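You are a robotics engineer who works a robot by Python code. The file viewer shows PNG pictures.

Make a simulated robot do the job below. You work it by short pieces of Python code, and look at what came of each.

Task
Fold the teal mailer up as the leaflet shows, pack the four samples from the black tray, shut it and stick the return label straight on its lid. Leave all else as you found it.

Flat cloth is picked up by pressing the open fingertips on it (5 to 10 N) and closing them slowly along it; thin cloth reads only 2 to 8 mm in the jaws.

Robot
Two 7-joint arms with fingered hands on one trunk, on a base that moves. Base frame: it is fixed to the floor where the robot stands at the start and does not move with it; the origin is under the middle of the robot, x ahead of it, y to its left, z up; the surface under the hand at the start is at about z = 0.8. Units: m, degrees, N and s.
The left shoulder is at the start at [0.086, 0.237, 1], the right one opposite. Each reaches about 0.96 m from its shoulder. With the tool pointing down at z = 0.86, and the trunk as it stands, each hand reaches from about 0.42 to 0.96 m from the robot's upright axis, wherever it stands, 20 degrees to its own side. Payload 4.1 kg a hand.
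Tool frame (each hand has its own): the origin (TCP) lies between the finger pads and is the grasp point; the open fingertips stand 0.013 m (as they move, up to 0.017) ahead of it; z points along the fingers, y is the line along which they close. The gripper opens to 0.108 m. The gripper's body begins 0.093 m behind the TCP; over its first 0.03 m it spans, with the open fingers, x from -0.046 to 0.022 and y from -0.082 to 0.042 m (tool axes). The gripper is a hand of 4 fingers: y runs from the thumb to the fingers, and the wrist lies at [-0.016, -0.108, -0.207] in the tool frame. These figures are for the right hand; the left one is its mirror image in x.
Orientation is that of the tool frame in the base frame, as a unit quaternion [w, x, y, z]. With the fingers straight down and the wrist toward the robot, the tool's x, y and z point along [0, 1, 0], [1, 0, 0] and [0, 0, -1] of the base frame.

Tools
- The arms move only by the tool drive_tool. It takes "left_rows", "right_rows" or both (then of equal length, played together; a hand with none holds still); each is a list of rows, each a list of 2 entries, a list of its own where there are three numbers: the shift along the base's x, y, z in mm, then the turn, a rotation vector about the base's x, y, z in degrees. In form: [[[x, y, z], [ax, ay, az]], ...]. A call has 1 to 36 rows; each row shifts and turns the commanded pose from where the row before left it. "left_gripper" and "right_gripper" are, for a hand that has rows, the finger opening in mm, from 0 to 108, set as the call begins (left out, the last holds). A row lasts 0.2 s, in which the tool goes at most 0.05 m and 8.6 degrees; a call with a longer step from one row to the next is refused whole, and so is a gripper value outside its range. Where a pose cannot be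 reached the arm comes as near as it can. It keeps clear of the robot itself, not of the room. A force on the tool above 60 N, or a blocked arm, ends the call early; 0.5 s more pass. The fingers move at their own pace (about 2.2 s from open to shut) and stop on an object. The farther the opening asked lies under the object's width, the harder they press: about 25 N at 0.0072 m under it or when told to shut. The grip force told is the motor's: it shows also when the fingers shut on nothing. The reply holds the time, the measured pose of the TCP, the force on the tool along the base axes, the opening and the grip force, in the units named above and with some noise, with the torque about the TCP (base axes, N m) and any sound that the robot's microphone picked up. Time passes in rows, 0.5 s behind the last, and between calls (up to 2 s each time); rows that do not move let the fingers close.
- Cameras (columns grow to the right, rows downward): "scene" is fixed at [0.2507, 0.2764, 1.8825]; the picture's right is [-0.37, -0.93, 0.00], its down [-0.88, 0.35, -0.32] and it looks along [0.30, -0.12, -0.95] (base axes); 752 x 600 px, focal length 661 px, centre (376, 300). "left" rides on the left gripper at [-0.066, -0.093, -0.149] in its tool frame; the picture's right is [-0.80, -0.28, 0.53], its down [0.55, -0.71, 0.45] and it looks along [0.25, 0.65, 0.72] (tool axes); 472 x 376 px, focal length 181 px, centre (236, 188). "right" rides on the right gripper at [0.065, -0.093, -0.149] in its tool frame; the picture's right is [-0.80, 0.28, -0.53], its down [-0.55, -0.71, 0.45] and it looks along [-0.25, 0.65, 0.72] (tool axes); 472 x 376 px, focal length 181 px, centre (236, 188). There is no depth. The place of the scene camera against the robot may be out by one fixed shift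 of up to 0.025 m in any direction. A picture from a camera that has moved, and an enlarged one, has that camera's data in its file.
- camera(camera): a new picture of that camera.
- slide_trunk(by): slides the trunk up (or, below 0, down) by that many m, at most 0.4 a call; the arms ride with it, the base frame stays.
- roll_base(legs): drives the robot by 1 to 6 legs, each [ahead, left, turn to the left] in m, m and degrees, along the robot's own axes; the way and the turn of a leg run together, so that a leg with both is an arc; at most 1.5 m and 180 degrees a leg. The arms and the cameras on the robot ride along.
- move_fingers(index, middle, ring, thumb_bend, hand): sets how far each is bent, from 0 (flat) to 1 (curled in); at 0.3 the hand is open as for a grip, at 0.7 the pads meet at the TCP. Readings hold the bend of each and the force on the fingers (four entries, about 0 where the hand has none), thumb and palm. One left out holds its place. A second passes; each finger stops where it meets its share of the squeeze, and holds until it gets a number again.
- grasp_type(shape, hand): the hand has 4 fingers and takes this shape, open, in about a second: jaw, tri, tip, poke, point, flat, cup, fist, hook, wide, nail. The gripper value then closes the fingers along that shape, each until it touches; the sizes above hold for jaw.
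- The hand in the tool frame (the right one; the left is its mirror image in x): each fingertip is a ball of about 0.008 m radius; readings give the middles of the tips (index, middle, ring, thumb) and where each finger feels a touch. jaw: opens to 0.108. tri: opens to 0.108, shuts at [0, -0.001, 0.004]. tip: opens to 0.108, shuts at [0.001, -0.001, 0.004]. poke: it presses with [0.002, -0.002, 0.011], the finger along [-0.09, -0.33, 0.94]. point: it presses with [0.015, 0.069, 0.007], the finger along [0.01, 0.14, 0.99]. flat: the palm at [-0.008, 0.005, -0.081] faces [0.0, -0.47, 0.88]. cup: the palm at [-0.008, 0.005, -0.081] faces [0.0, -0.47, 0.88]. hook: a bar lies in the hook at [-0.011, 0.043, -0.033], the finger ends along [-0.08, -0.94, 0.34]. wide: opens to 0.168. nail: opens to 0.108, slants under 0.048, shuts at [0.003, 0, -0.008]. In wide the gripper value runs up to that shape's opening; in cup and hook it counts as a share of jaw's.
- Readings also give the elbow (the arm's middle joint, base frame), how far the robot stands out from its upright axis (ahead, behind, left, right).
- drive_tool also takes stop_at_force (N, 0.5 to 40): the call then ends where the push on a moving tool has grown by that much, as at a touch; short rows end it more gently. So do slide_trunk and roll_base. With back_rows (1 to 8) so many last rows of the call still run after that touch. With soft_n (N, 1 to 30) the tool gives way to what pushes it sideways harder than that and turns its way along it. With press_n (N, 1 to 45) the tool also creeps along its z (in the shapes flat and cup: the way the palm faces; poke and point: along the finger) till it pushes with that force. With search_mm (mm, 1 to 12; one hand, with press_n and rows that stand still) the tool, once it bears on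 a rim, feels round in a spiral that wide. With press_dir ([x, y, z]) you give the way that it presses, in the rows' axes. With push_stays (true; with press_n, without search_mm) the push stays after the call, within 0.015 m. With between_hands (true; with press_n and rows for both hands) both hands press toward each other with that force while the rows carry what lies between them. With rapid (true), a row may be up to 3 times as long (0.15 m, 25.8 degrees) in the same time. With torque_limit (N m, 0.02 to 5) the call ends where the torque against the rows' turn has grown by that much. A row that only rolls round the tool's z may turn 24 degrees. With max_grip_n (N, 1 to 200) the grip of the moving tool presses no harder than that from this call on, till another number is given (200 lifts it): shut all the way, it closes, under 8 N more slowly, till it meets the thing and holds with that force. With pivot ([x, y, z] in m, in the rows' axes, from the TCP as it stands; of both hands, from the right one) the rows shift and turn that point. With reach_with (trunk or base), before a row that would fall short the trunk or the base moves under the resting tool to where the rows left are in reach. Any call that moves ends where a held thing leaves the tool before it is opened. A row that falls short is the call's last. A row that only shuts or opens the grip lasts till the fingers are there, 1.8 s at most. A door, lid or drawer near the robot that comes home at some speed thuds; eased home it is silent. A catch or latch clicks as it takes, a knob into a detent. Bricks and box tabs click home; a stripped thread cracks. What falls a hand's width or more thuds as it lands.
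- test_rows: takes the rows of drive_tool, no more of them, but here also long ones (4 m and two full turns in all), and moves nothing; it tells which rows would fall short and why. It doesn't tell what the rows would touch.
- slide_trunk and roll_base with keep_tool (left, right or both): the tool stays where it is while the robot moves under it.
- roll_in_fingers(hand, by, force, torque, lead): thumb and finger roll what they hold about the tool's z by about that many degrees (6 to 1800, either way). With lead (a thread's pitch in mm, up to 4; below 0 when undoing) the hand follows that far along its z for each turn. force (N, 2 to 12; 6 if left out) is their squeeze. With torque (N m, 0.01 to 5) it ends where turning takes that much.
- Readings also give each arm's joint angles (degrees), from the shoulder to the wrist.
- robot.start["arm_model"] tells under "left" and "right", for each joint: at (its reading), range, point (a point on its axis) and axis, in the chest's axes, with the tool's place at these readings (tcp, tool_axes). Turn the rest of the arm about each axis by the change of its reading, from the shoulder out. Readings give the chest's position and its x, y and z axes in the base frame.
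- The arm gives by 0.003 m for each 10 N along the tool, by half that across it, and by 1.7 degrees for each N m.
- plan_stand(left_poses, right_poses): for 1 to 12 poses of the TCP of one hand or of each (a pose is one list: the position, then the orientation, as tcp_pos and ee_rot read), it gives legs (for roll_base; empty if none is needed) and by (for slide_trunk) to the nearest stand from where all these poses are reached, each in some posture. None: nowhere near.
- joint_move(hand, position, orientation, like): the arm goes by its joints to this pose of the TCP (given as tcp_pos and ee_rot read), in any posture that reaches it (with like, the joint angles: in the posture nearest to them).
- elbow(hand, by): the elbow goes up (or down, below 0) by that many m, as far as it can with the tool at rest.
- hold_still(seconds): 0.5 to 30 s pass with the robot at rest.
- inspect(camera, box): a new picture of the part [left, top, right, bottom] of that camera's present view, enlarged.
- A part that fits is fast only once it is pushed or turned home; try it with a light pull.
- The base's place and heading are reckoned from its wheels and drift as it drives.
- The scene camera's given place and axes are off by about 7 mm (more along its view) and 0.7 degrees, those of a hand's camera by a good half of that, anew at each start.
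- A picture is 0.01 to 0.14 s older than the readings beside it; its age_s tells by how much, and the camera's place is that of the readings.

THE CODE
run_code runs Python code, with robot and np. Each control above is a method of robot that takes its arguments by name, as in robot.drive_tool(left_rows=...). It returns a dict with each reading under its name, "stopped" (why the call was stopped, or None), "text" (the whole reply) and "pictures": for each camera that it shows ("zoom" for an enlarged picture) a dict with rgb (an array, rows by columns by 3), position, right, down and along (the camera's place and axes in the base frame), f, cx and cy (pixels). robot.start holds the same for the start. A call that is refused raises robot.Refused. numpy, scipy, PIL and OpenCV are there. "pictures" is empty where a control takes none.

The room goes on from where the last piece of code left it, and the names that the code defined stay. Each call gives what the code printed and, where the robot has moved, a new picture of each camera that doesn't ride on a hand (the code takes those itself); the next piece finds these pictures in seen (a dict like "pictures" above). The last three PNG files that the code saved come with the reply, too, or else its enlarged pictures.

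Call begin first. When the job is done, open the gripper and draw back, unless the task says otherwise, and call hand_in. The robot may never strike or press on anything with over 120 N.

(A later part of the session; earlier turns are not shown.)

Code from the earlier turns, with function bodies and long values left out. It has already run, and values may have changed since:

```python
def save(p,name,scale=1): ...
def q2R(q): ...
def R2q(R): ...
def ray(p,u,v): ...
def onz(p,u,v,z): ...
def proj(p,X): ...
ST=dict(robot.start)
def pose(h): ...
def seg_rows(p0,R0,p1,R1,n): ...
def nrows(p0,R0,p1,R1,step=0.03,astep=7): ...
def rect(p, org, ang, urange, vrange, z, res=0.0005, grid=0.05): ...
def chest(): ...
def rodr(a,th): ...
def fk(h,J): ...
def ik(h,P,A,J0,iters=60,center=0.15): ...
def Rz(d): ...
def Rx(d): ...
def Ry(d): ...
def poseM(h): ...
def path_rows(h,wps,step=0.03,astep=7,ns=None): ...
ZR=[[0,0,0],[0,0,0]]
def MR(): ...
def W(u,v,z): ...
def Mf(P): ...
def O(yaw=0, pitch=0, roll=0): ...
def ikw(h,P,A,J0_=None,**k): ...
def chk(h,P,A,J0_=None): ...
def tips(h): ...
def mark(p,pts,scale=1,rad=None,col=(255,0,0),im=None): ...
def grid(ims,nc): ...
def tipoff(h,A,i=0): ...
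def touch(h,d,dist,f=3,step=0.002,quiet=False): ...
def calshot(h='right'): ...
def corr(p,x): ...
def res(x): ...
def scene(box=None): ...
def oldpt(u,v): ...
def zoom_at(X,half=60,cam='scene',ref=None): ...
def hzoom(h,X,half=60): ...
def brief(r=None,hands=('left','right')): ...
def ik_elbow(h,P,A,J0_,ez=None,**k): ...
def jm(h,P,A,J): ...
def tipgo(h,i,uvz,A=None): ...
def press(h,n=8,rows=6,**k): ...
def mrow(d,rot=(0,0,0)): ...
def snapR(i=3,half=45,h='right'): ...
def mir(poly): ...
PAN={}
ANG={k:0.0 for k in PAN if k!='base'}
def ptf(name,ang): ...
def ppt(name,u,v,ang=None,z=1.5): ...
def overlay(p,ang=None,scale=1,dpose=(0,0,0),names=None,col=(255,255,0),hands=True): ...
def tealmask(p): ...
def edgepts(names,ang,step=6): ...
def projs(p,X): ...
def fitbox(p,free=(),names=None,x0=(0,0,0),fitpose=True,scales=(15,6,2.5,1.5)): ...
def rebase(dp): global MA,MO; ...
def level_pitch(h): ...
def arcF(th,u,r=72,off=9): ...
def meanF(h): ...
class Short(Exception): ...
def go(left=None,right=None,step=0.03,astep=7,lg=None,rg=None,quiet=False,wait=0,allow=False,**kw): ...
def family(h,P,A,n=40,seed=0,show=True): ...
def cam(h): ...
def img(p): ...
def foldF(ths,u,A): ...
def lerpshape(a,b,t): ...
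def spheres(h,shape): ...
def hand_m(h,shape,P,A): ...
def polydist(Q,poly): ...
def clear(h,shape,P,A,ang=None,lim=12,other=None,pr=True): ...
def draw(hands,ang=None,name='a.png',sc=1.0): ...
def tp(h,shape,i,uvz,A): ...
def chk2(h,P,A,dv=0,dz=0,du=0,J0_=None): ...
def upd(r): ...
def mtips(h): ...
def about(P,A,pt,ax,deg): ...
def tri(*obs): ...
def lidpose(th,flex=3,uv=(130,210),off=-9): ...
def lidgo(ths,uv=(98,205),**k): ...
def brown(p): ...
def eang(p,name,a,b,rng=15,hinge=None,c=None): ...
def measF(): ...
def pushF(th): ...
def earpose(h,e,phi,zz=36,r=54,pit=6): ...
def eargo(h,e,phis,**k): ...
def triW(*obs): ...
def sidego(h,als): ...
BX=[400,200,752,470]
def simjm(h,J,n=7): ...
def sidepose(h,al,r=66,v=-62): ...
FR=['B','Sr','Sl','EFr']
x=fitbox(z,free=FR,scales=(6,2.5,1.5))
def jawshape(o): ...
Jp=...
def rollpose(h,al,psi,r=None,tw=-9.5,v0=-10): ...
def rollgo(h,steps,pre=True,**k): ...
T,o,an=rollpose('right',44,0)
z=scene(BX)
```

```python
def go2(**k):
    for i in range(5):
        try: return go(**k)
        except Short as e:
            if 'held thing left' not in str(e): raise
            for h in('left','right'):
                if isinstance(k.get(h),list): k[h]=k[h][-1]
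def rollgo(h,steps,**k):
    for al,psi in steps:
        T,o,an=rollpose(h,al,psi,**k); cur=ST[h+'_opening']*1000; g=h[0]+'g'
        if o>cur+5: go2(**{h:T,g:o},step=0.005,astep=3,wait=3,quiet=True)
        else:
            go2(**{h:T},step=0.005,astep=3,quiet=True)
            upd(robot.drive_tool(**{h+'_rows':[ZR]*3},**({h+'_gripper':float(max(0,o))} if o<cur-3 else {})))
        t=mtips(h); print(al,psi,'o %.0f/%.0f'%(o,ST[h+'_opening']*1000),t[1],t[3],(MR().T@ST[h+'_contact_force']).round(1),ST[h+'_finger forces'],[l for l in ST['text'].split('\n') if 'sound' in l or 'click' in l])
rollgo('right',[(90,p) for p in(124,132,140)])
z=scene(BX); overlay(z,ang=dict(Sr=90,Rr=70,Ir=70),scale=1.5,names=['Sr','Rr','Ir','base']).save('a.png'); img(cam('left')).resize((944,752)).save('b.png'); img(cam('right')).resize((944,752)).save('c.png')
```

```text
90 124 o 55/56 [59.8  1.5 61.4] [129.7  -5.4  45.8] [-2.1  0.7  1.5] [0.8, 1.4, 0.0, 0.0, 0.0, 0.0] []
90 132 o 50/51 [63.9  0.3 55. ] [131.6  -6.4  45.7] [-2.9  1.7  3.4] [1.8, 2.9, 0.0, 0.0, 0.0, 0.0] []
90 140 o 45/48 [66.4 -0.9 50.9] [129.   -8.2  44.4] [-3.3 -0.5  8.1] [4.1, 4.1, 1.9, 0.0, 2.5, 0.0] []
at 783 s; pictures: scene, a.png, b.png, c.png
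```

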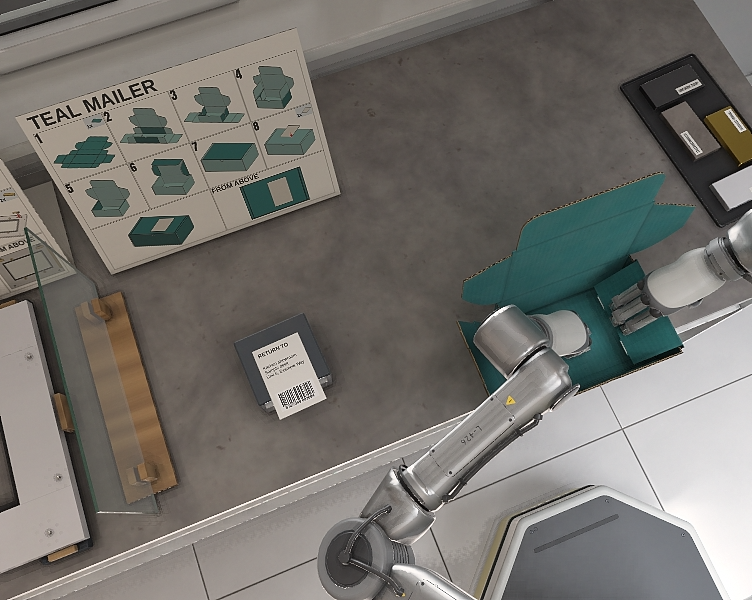

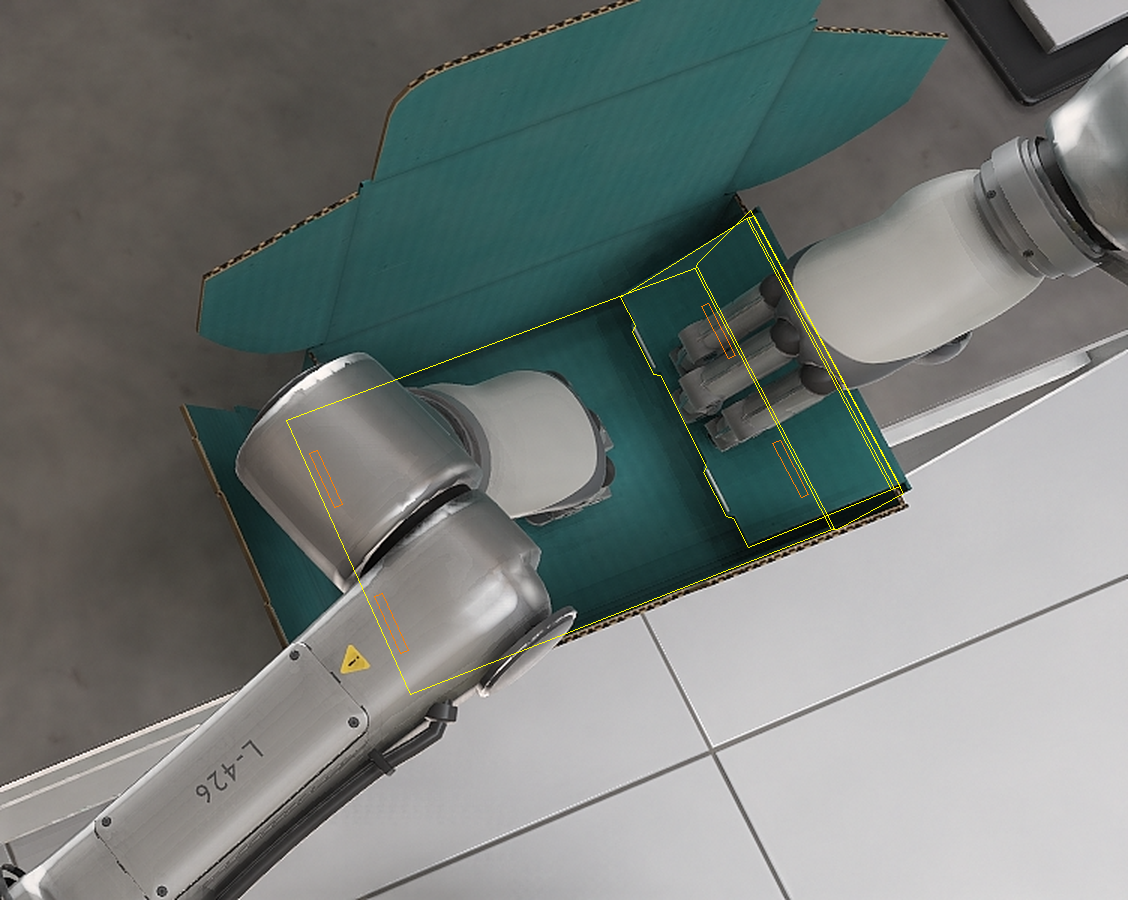

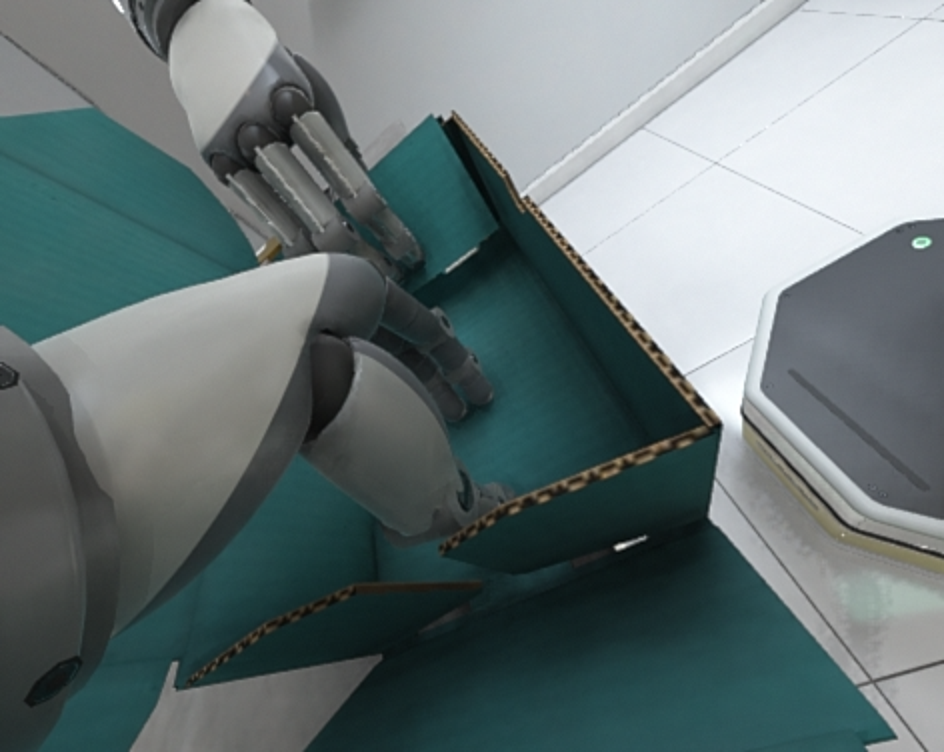

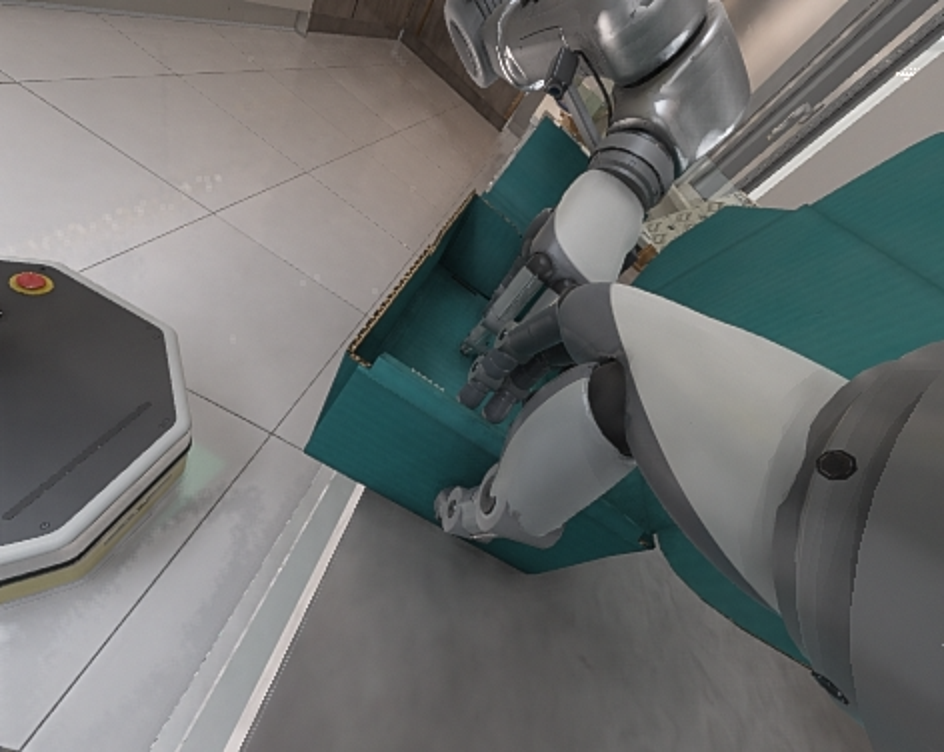

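```python
i1=img(zoom_at(W(115,76,80),18)); i2=img(zoom_at(W(115,-76,80),18))
i3=img(hzoom('left',W(110,-70,65),30)).resize((752,600)); i4=img(hzoom('right',W(112,-72,78),35)).resize((752,600))
grid([i1,i2,i3,i4],2).save('a.png')
```

```text
at 783 s; pictures: a.png
```

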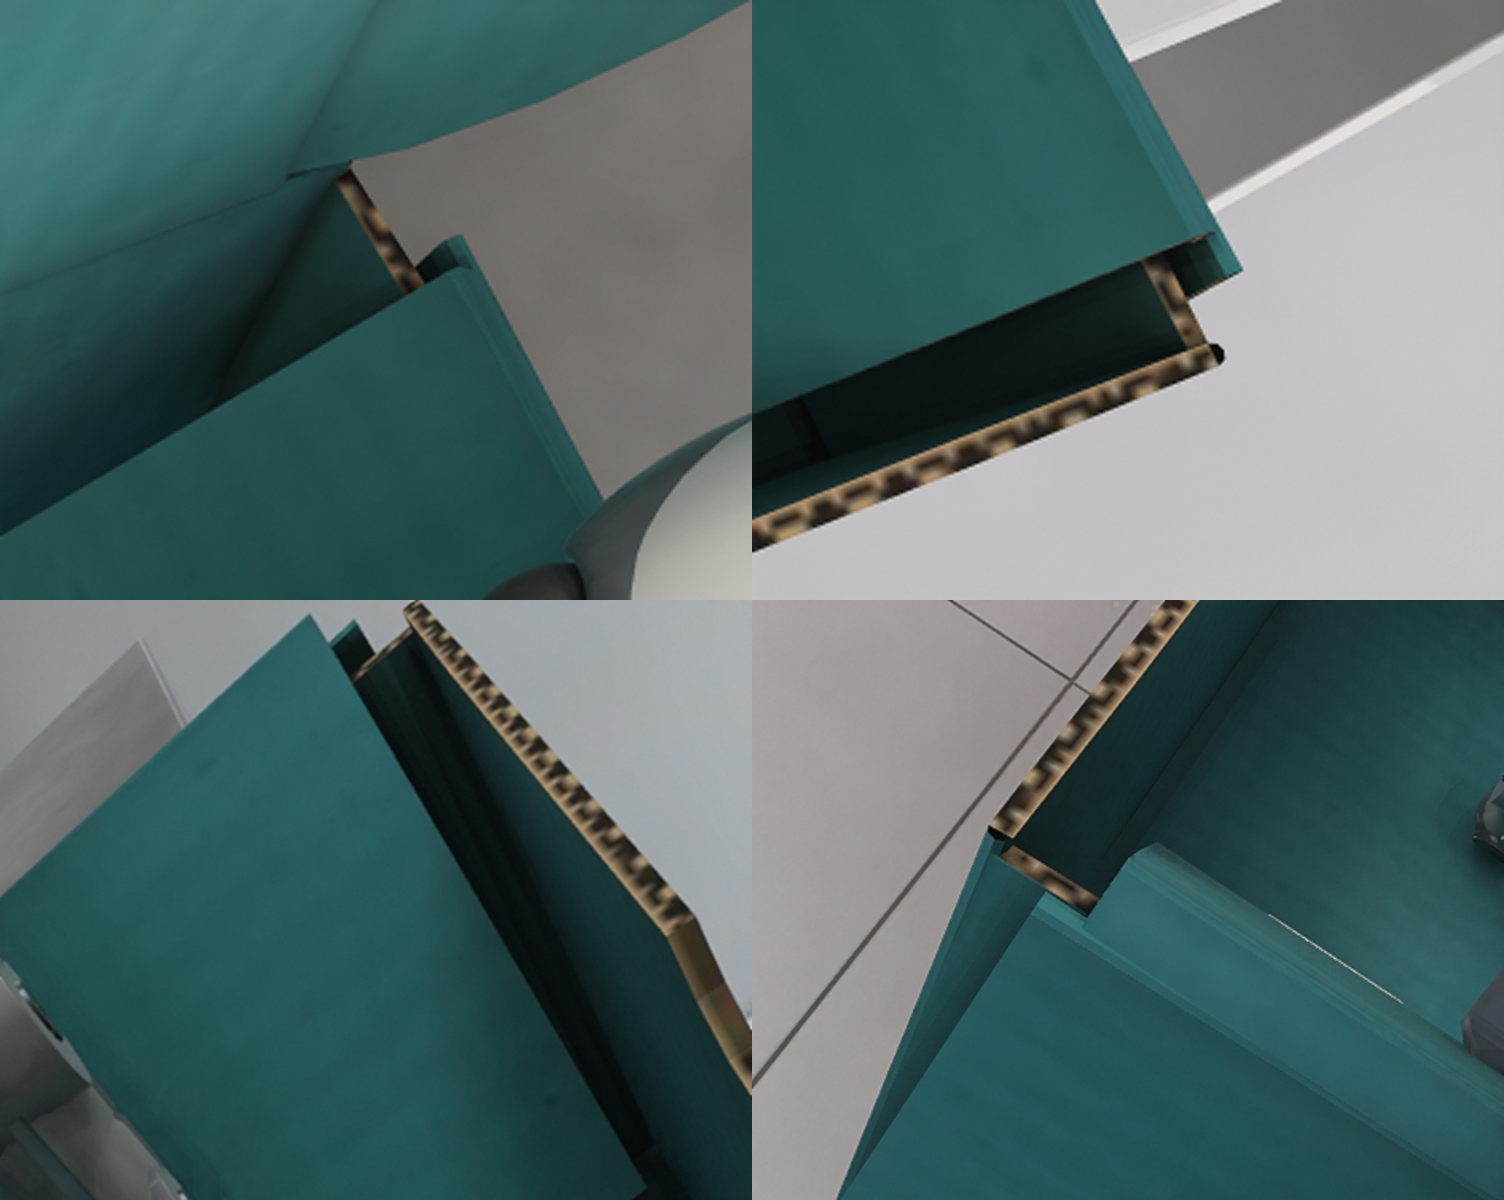

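```python
T,o,an=rollpose('right',90,128,tw=-6.5)
go2(right=T,rg=o+2,step=0.003,wait=4,max_grip_n=20); print(mtips('right'))
i1=img(zoom_at(W(115,76,80),18)); i2=img(zoom_at(W(115,-76,80),18))
rollgo('right',[(90,p) for p in(134,141,148)],tw=-6.5)
i3=img(zoom_at(W(115,-76,80),18)); i4=img(hzoom('right',W(112,-72,78),35)).resize((752,600))
grid([i1,i2,i3,i4],2).save('a.png'); brief()
```

```text
R tcp [97.4 -9.9 50.2] F [ 1.6 -0.   0.9] op 0.0521 g 0.1 ff [0.6, 0.0, 0.2, 0.1, 2.9, 0.0] J [39, 49, -39, 122, 87, -65, -26] el [ 0.15 -0.62  0.97]
[[ 62.4 -19.5  52.8]
 [ 61.3  -0.1  52.2]
 [ 65.7  17.1  55.3]
 [127.8  -6.6  41.7]]
90 134 o 46/43 [71.4  0.1 53.5] [128.3  -7.4  44.5] [ 7.4  0.  -0.3] [3.1, 0.6, 0.1, 0.1, 9.7, 0.0] []
90 141 o 41/46 [65.4 -1.5 47.6] [127.6  -7.6  42.2] [0.8 0.1 1.8] [0.5, 0.0, 1.5, 0.0, 2.6, 0.0] []
90 148 o 35/43 [69.4 -1.4 44. ] [128.   -8.1  40.7] [-0.4  1.1  6. ] [3.1, 1.7, 1.8, 0.0, 3.7, 0.0] []
L tcp [-55.6 -10.2  15.5] F [ 0.2  0.4 19.5] op 0.0461 g 0.1 ff [0.0, 0.0, 0.0, 0.1, 18.7, 0.0] J [43, 43, -47, 121, 75, -71, -17] el [0.2  0.32 0.95]
R tcp [101.6 -10.7  46. ] F [-0.5 -0.2  6.2] op 0.0433 g 4.8 ff [3.1, 1.7, 1.8, 0.0, 3.7, 0.0] J [42, 49, -42, 122, 84, -69, -23] el [ 0.17 -0.61  0.98]
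at 790 s; pictures: scene, a.png
```

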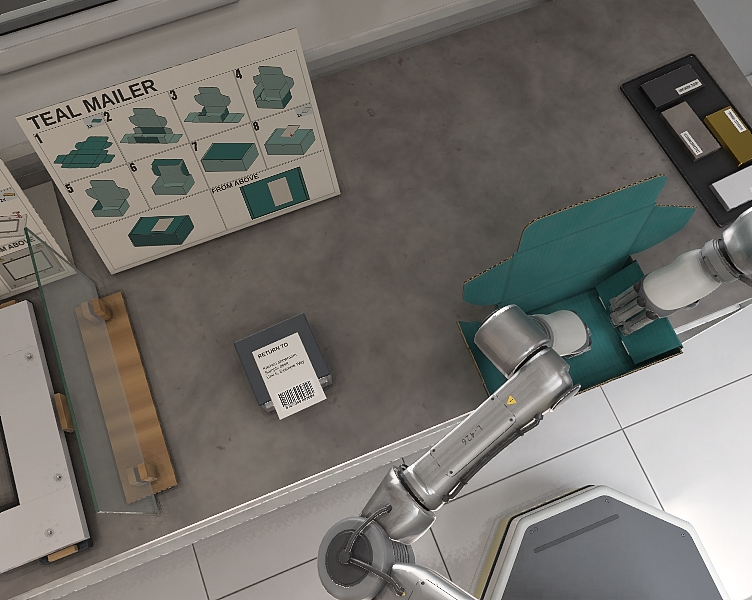

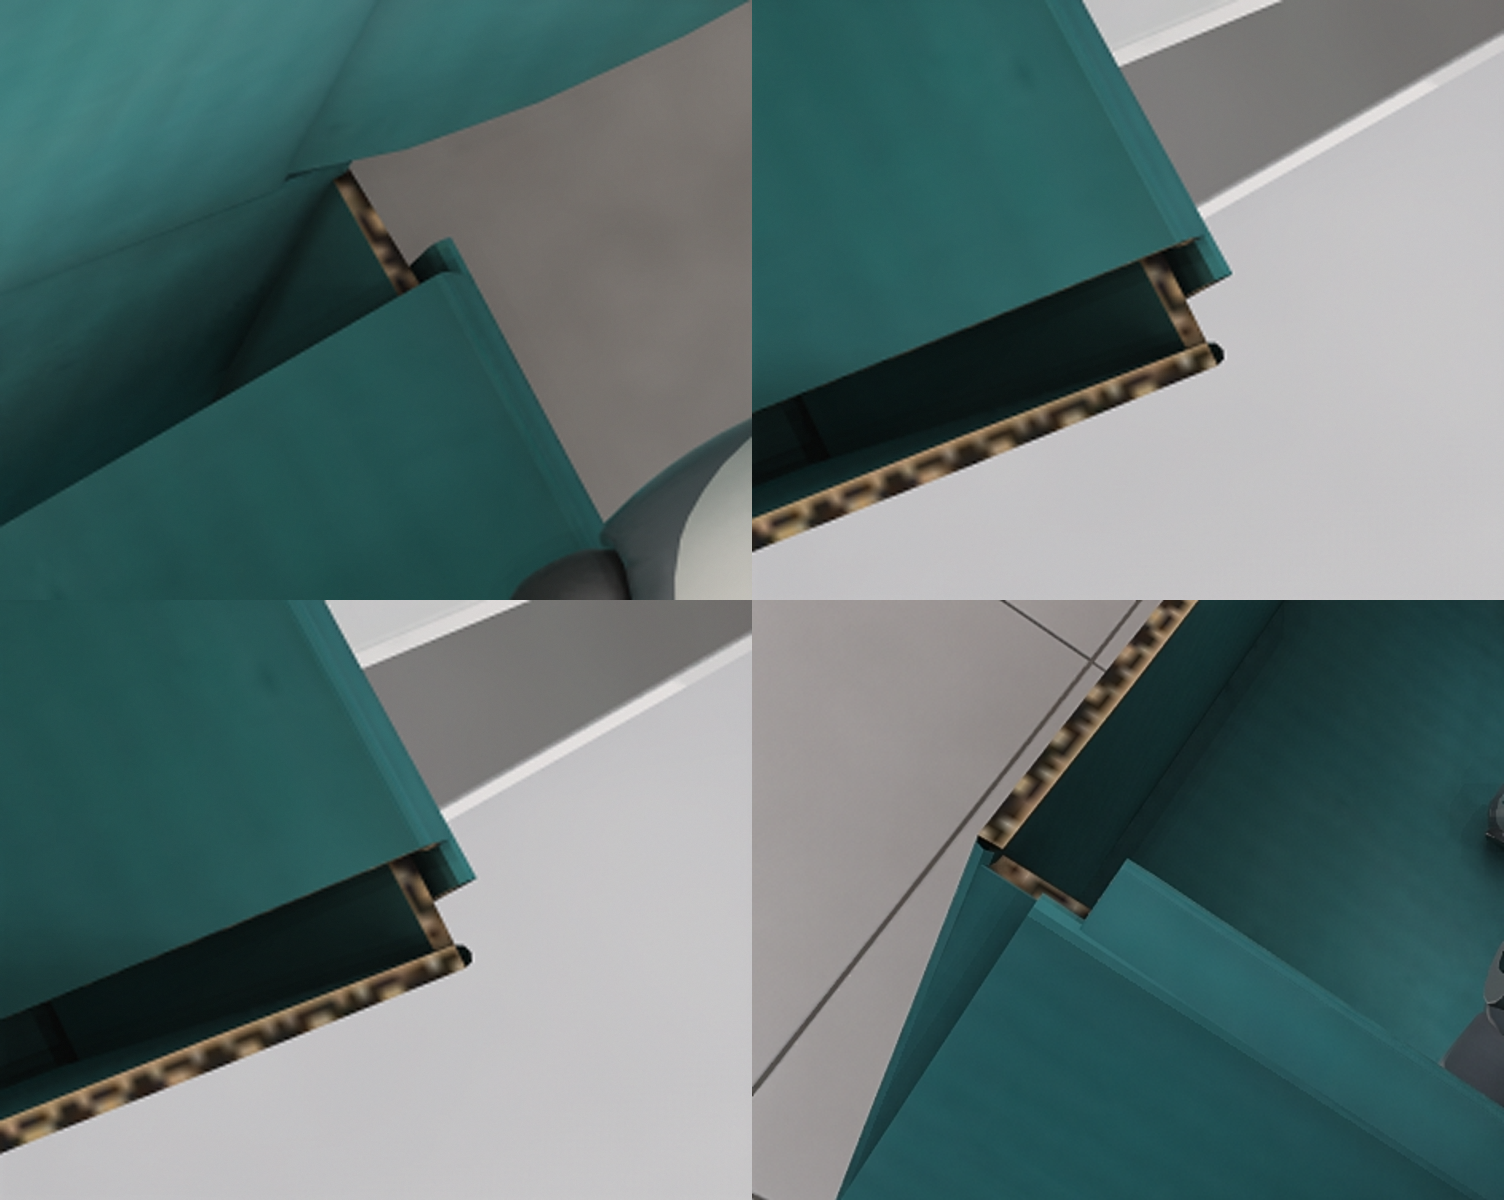

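```python
import inspect as _insp
brief()
print(ANG)
z=scene(BX); save(z,'a.png')
p=cam('right'); save(p,'b.png',2)
p=cam('left'); save(p,'c.png',2)
```

```text
L tcp [-55.6 -10.2  15.5] F [ 0.2  0.4 19.5] op 0.0461 g 0.1 ff [0.0, 0.0, 0.0, 0.1, 18.7, 0.0] J [43, 43, -47, 121, 75, -71, -17] el [0.2  0.32 0.95]
R tcp [101.6 -10.7  46. ] F [-0.5 -0.2  6.2] op 0.0433 g 4.8 ff [3.1, 1.7, 1.8, 0.0, 3.7, 0.0] J [42, 49, -42, 122, 84, -69, -23] el [ 0.17 -0.61  0.98]
{'F': 85.5, 'B': np.float64(77.3623744399024), 'L': np.float64(1.2714224193909154), 'T': 0.0, 'EFr': np.float64(88.91251354511401), 'EBr': np.float64(92.69901349514905), 'Sr': np.float64(51.434578027564), 'Rr': 0.0, 'Ir': 0.0, 'Wr': np.float64(11.465760866928687), 'EFl': 96, 'EBl': np.float64(92.32694792867872), 'Sl': np.float64(61.47592802442745), 'Rl': 0, 'Il': 0, 'Wl': np.float64(1.5846991686875487)}
at 790 s; pictures: a.png, b.png, c.png
```

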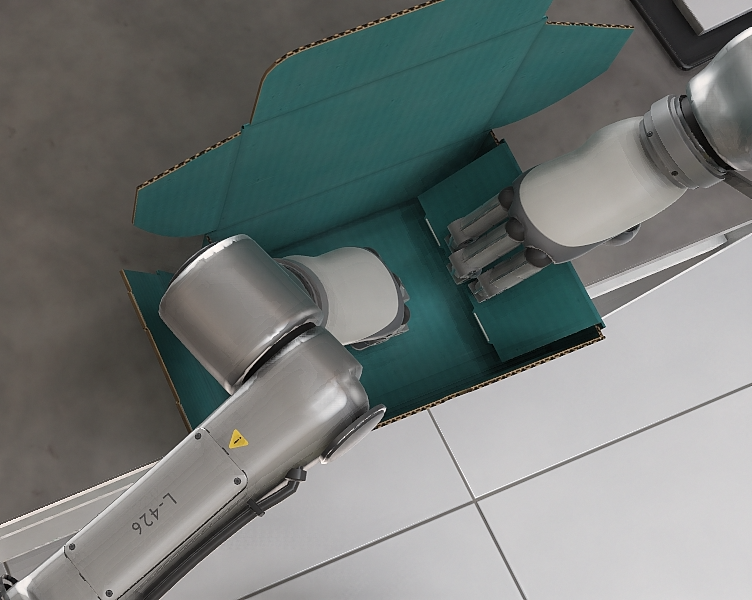

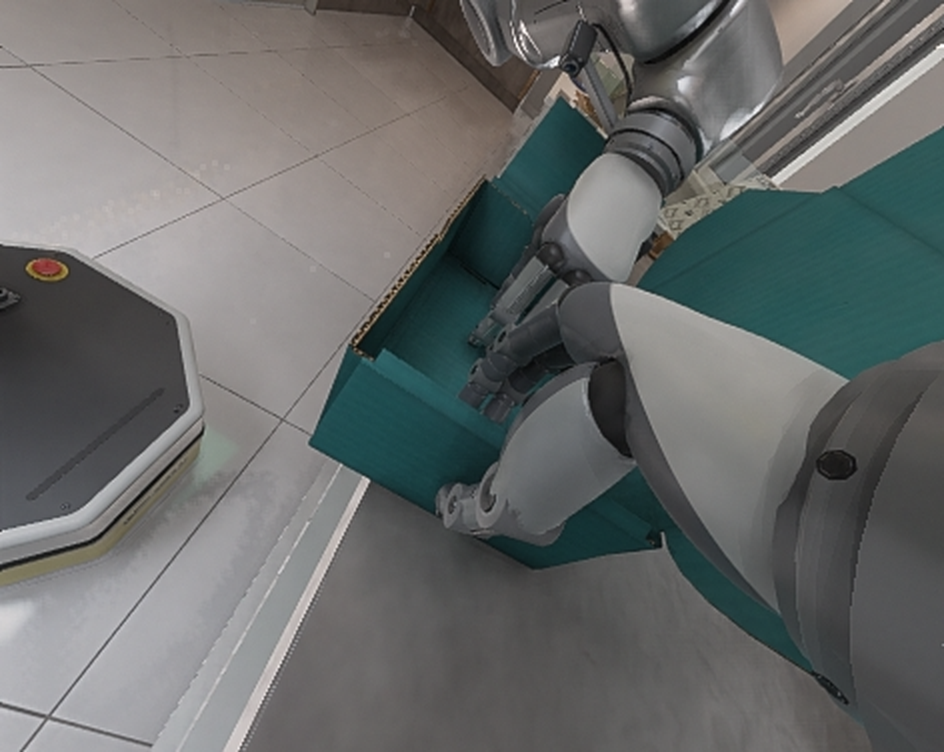

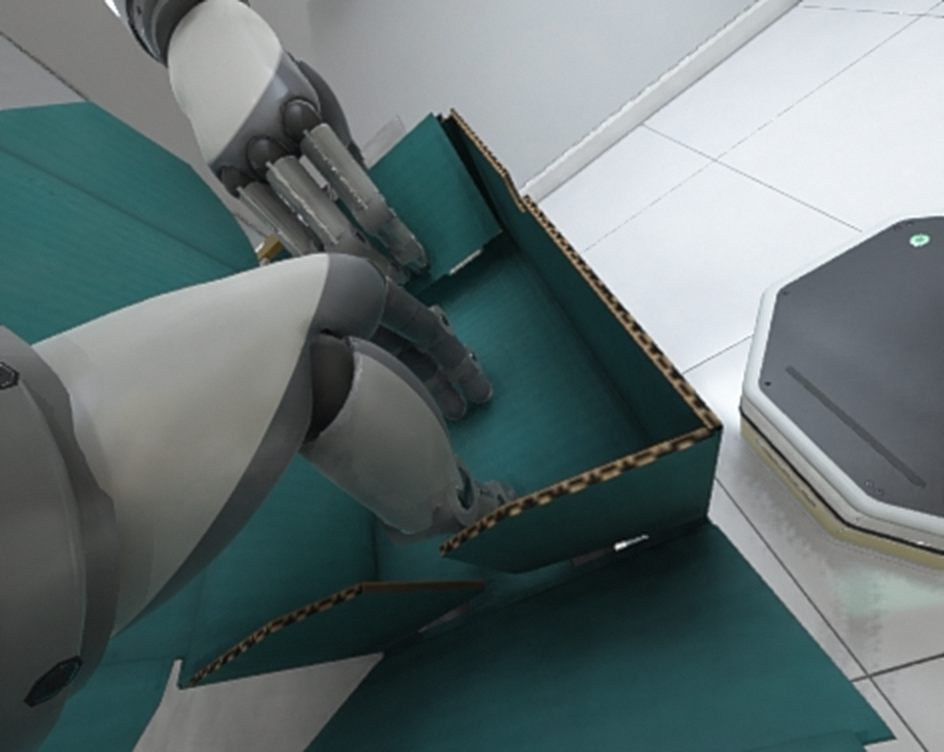

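```python
def rep(h):
    t=mtips(h); print('o %.0f'%(ST[h+'_opening']*1000),'tcp',Mf(ST[h+'_tcp_pos']).round(1),t[1],t[3],(MR().T@ST[h+'_contact_force']).round(1),ST[h+'_gripper_force'],ST[h+'_finger forces'],[l for l in ST['text'].split('\n') if 'sound' in l or 'click' in l])
print(ST['text'])
rep('right')
for o,du,dz in [(31,1.5,0.5),(26,2,0),(21,2,0)]:
    upd(robot.drive_tool(right_rows=[mrow([du/2,0,dz/2],[0,0,0])]*2+[ZR]*3,right_gripper=o,max_grip_n=25)); rep('right')
z=scene([520,230,720,390]); save(z,'a.png')
p=hzoom('left',W(110,-40,50),45); save(p,'b.png',1.5)
p=hzoom('right',W(115,-70,70),45); save(p,'c.png',1.5)
```

```text
time: 790.1
left_tcp_pos: [0.3719, -0.0701, 0.8155]
left_ee_rot: [0.001, 1.0, 0.009, -0.001]
left_contact_force: [0.4, -0.2, 18.7]
left_mean force: [0.4, -0.16, 19.54]
left_still pressing with: 20
left_torque: [0.63, 0.0, -0.02]
left_opening: 0.0461
left_gripper_force: 0.1
left_shape: jaw
left_bend: [0.53, 0.53, 0.53, 0.53]
left_finger forces: [0.0, 0.0, 0.0, 0.1, 18.7, 0.0]
left_fingertips: [[-0.0075, 0.0299, 0.0033], [0.0087, 0.031, 0.0041], [0.0274, 0.0309, 0.0005], [0.003, -0.0295, 0.0028]]
left_touch: [-, -, -, [-0.0008, -0.0333, 0.0131]]
left_joint angles: [42.8, 43.1, -46.6, 120.7, 74.9, -70.7, -17.0]
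left_elbow: [0.1984, 0.3159, 0.9531]
right_tcp_pos: [0.3686, -0.2273, 0.846]
right_ee_rot: [-0.003, 0.008, 0.999, 0.037]
right_contact_force: [1.1, 0.4, 6.0]
right_mean force: [-0.15, 0.52, 6.2]
right_torque: [0.14, -0.03, 0.03]
right_opening: 0.0433
right_gripper_force: 4.8
right_shape: jaw
right_bend: [0.53, 0.52, 0.55, 0.55]
right_finger forces: [3.1, 1.7, 1.8, 0.0, 3.7, 0.0]
right_fingertips: [[0.0088, 0.031, 0.0042], [-0.0094, 0.032, 0.0043], [-0.0267, 0.0283, -0.001], [-0.0026, -0.0267, 0.0033]]
right_touch: [[0.0089, 0.0258, 0.0079], [-0.0093, 0.0268, 0.0095], [-0.0269, 0.0238, 0.003], [-0.0023, -0.0211, 0.0023]]
right_joint angles: [42.3, 48.6, -42.1, 122.2, 84.1, -68.6, -22.6]
right_elbow: [0.1706, -0.6118, 0.9756]
right joints allow a turn about the tool's z of: [100.0, -180.0]
trunk travel left (down, up): [-0.647, 0.293]
robot x, y, heading: [-0.1485, -0.1264, -0.9]
stands out: [0.585, 0.289, 0.529, 0.56]
chest position: [-0.1478, -0.1273, 1.141]
chest axes: [[0.9999, -0.0172, -0.0018], [0.0172, 0.9999, 0.0003], [0.0017, -0.0004, 1.0]]
o 43 tcp [101.6 -10.7  46. ] [69.4 -1.4 44. ] [128.   -8.1  40.7] [-0.4  1.1  6. ] 4.8 [3.1, 1.7, 1.8, 0.0, 3.7, 0.0] []
o 43 tcp [101.2  -9.4  45.5] [69.8 -0.1 43. ] [127.6  -6.8  40.3] [-1.  -0.2  4.8] 4.9 [3.3, 1.2, 1.8, 0.1, 3.5, 0.1] []
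o 44 tcp [103.1 -10.9  44.8] [70.4 -1.6 42.4] [128.9  -8.8  39. ] [-2.7  0.7  3.9] 4.1 [3.6, 1.3, 2.0, 0.0, 2.6, 0.1] []
o 44 tcp [104.2  -9.4  45.7] [71.4 -0.2 43.3] [129.9  -7.3  39.8] [-4.2 -0.7  4.3] 5.5 [3.8, 1.7, 1.9, 0.0, 2.2, 0.0] []
at 795 s; pictures: scene, a.png, b.png, c.png
```

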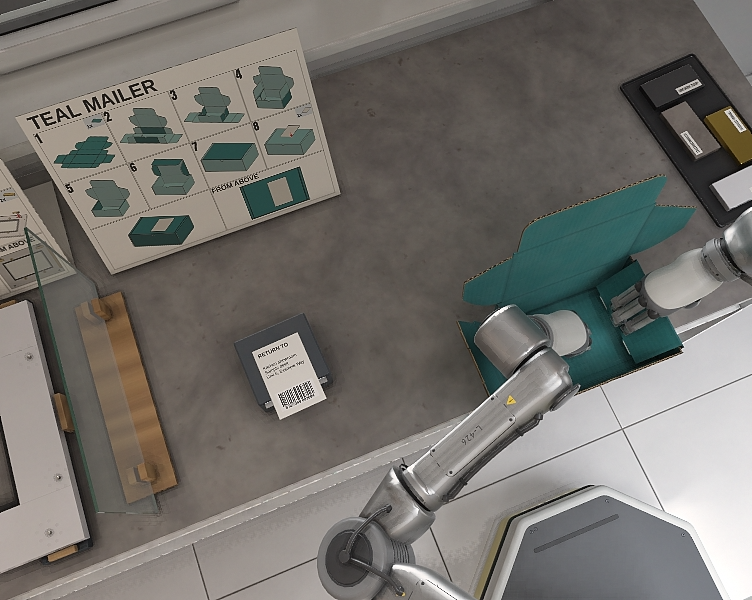

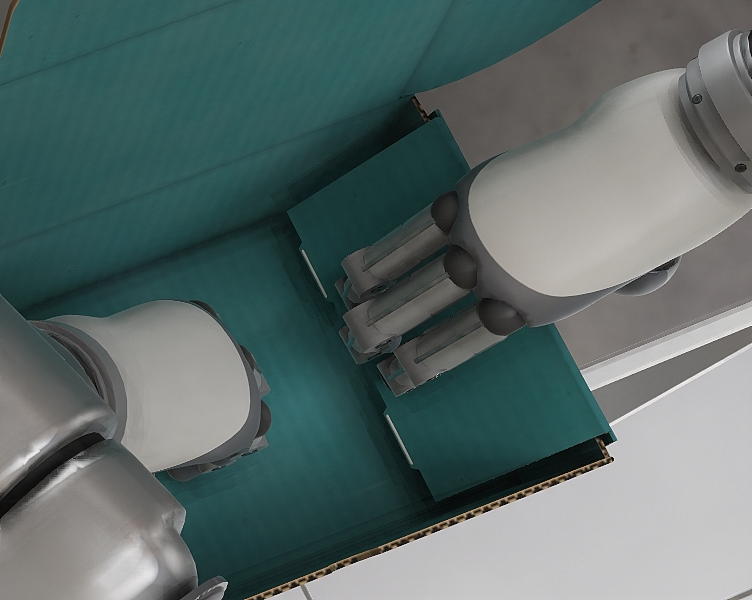

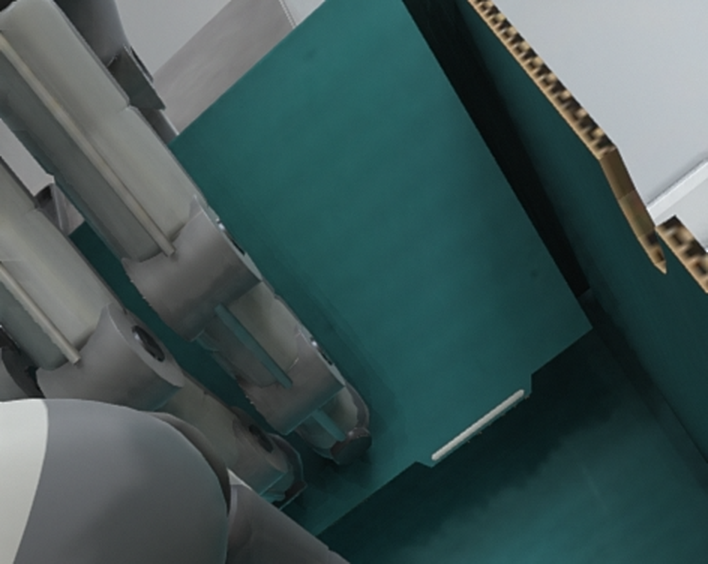

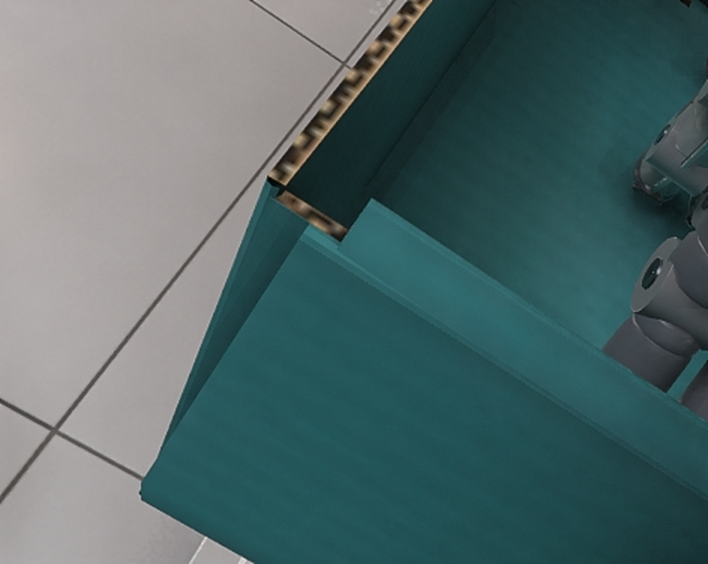

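```python
upd(robot.drive_tool(right_rows=[mrow([-1.2,0,-0.5],[0,0,0])]*2+[ZR]*2)); rep('right')
print(ST['right_bend'])
for b in (0.57,0.60):
    upd(robot.move_fingers(hand='right',index=b,middle=b,ring=b)); rep('right'); print(ST['right_bend'])
z=scene([520,230,720,390]); save(z,'a.png')
p=hzoom('left',W(110,-40,50),45); save(p,'b.png',1.5)
p=hzoom('right',W(115,-70,70),45); save(p,'c.png',1.5)
for n in ('EFr','EBr','Sr','Rr','Ir'): print(n,PAN[n])
```

```text
o 44 tcp [103.   -9.1  44.3] [70.2  0.2 41.9] [128.7  -7.   38.5] [-1.7 -1.3  5.9] 4.7 [3.7, 1.5, 1.6, 0.0, 3.0, 0.0] []
[0.52, 0.52, 0.55, 0.55]
o 42 tcp [101.6  -9.6  44.5] [72.3  0.6 42.2] [127.5  -7.6  39.6] [-3.  -2.8  6.4] 7.3 [3.6, 5.2, 1.7, 0.0, 4.2, 0.1] []
[0.54, 0.54, 0.57, 0.55]
o 40 tcp [100.1  -9.6  45.1] [74.1  0.1 40.8] [129.1  -7.5  39.6] [-8.7 -0.2  7.1] 11.3 [4.1, 5.6, 6.6, 0.1, 6.7, 0.0] []
[0.56, 0.56, 0.6, 0.55]
EFr ('F', (118, 0), (0, -1), [(118, -80), (186, -80), (190, -84), (190, -139), (165, -152.5), (118, -156)])
EBr ('B', (118, 0), (0, -1), [(118, 80), (186, 80), (190, 84), (190, 139), (165, 152), (118, 156)])
Sr ('base', (120.5, 0), (0, -1), [(120.5, -76.5), (126, -78), (202.5, -78), (202.5, 78), (126, 78), (120.5, 76.5)])
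Rr ('Sr', (202.5, 0), (0, -1), [(202.5, -74.5), (208.5, -74.5), (208.5, 74.5), (202.5, 74.5)])
Ir ('Rr', (208.5, 0), (0, -1), [(208.5, -74.5), (288, -71.5), (288, -55), (291, -53), (291, -28), (288, -26), (288, 26), (291, 28), (291, 53), (288, 55), (288, 71.5), (208.5, 74.5)])
at 798 s; pictures: scene, a.png, b.png, c.png
```

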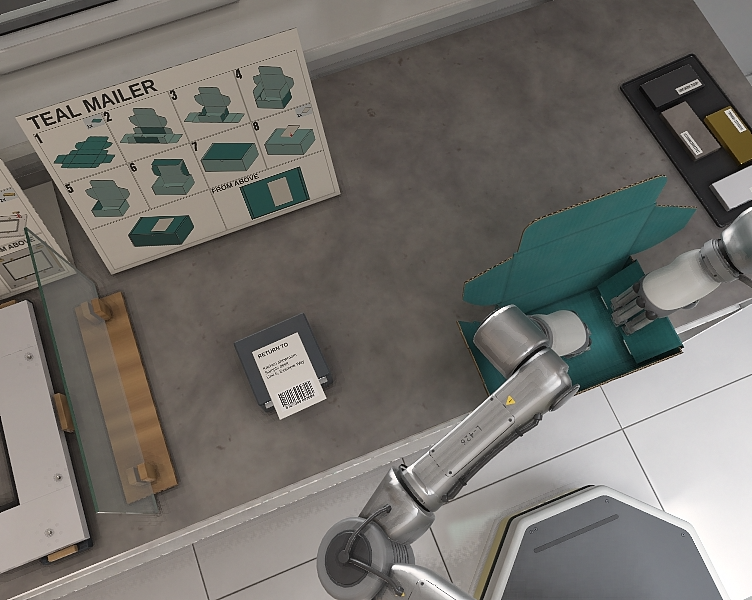

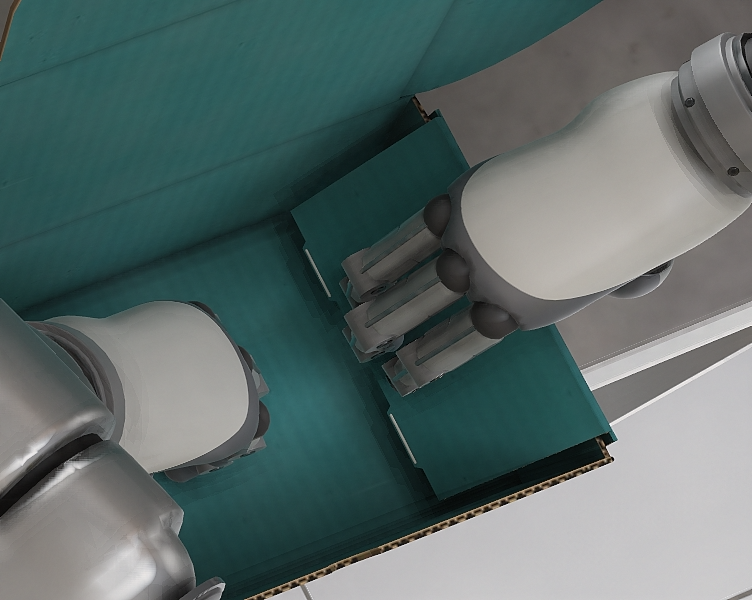

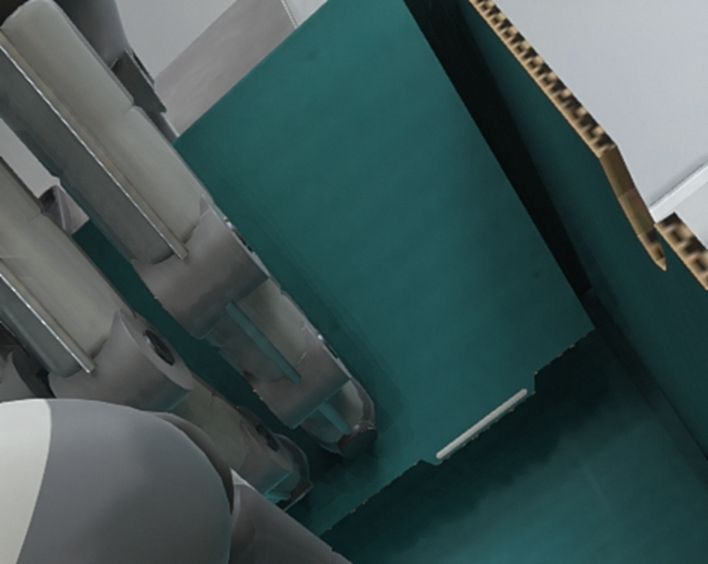

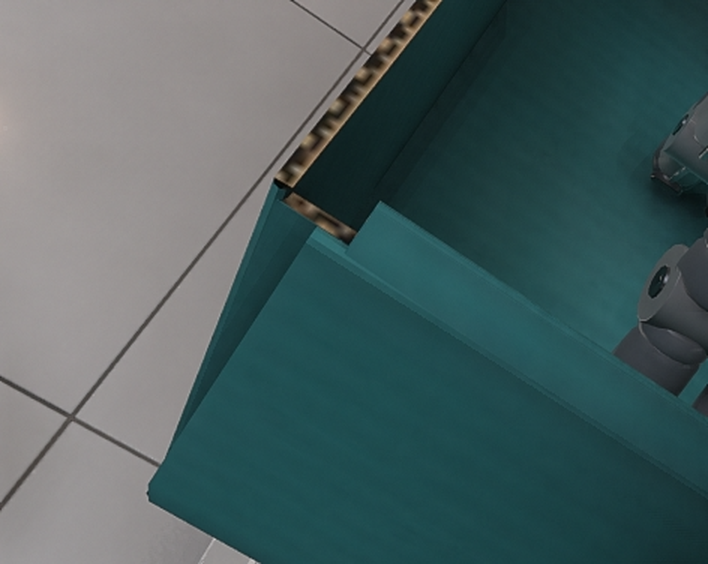

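```python
upd(robot.move_fingers(hand='right',index=0.52,middle=0.52,ring=0.545)); rep('right')
```

```text
o 46 tcp [102.8  -9.7  40.9] [70.6 -1.  37.1] [131.8  -7.7  35.5] [-3.6  0.   1.3] 2.3 [2.0, 1.3, 0.0, 0.0, 0.1, 0.1] []
at 799 s; pictures: scene
```

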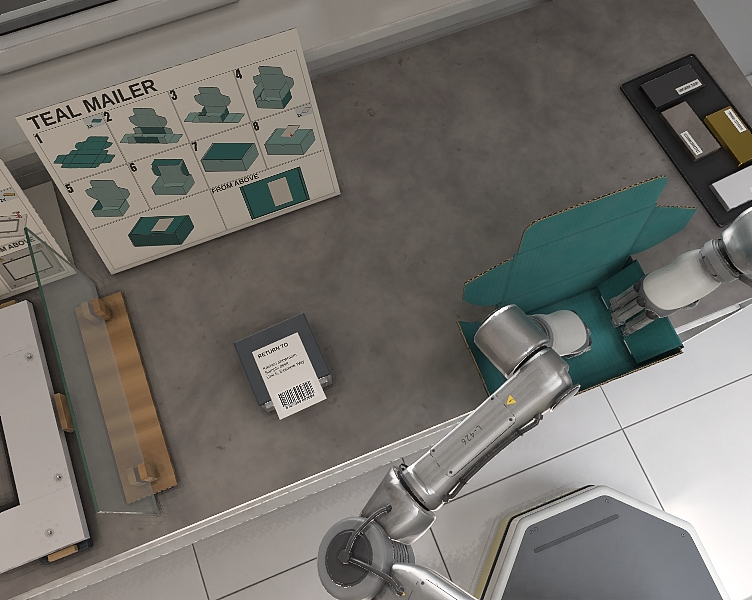

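```python
upd(robot.drive_tool(right_rows=[mrow([-1.5,0,0.5])]*2+[ZR]*3)); rep('right')
upd(robot.drive_tool(left_rows=[mrow([0,0,2])]*5+[mrow([0,0,5])]*2+[ZR]*2)); brief(); rep('right')
P,A=poseM('left') if False else (None,None)
go(left=[(W(-55,-15,120),O(-88,2,0)),(W(-70,-120,150),O(-88,2,0))],step=0.02,wait=1)
rep('right')
z=scene([360,120,752,470])
ANG.update(Sr=89,Rr=40,Ir=100)
x=fitbox(z,free=['F','B','L','Sl','Wl','Wr']); print(x.round(1))
overlay(z,dict(zip(['F','B','L','Sl','Wl','Wr'],x[3:])),1.5,x[:3]).save('a.png')
save(scene([440,260,580,400]),'b.png')
```

```text
o 47 tcp [101.2 -10.3  42.4] [71.6 -1.2 38.2] [130.2  -8.4  37. ] [-0.5  0.4 -0.2] 0.5 [0.0, 1.1, 0.1, 0.0, 0.7, 0.0] []
L tcp [-52.9  -9.9  26.4] F [0.1 0.1 0. ] op 0.0454 g 0.1 ff [0.0, 0.0, 0.0, 0.0, 0.0, 0.0] J [43, 44, -46, 122, 76, -71, -16] el [0.2  0.32 0.96]
R tcp [100.8  -8.   42.4] F [-0.4 -0.1  0.6] op 0.0469 g 0.8 ff [0.1, 1.2, 0.0, 0.1, 0.8, 0.1] J [42, 48, -42, 122, 84, -69, -22] el [ 0.17 -0.61  0.98]
o 47 tcp [100.8  -8.   42.4] [71.1  1.1 38.1] [129.8  -6.1  37.1] [ 0.1 -0.6  0.9] 0.8 [0.1, 1.2, 0.0, 0.1, 0.8, 0.1] []
L tcp [ -67.2 -120.2  148.2] F [ 0.  -0.2 -0.3] op 0.0456 g 0.0 ff [0.0, 0.0, 0.1, 0.0, 0.0, 0.1] J [123, 64, -139, 144, 46, -3, 40] el [0.19 0.31 1.37]
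o 47 tcp [100.4  -7.7  43.2] [70.7  1.4 38.9] [130.5  -6.   38.4] [-0.   0.2  0.6] 0.5 [0.0, 0.9, 0.0, 0.1, 0.5, 0.1] []
[  2.7   1.6   0.5 103.8  81.7   0.2  59.6  -0.1  11.2]
at 807 s; pictures: scene, a.png, b.png
```

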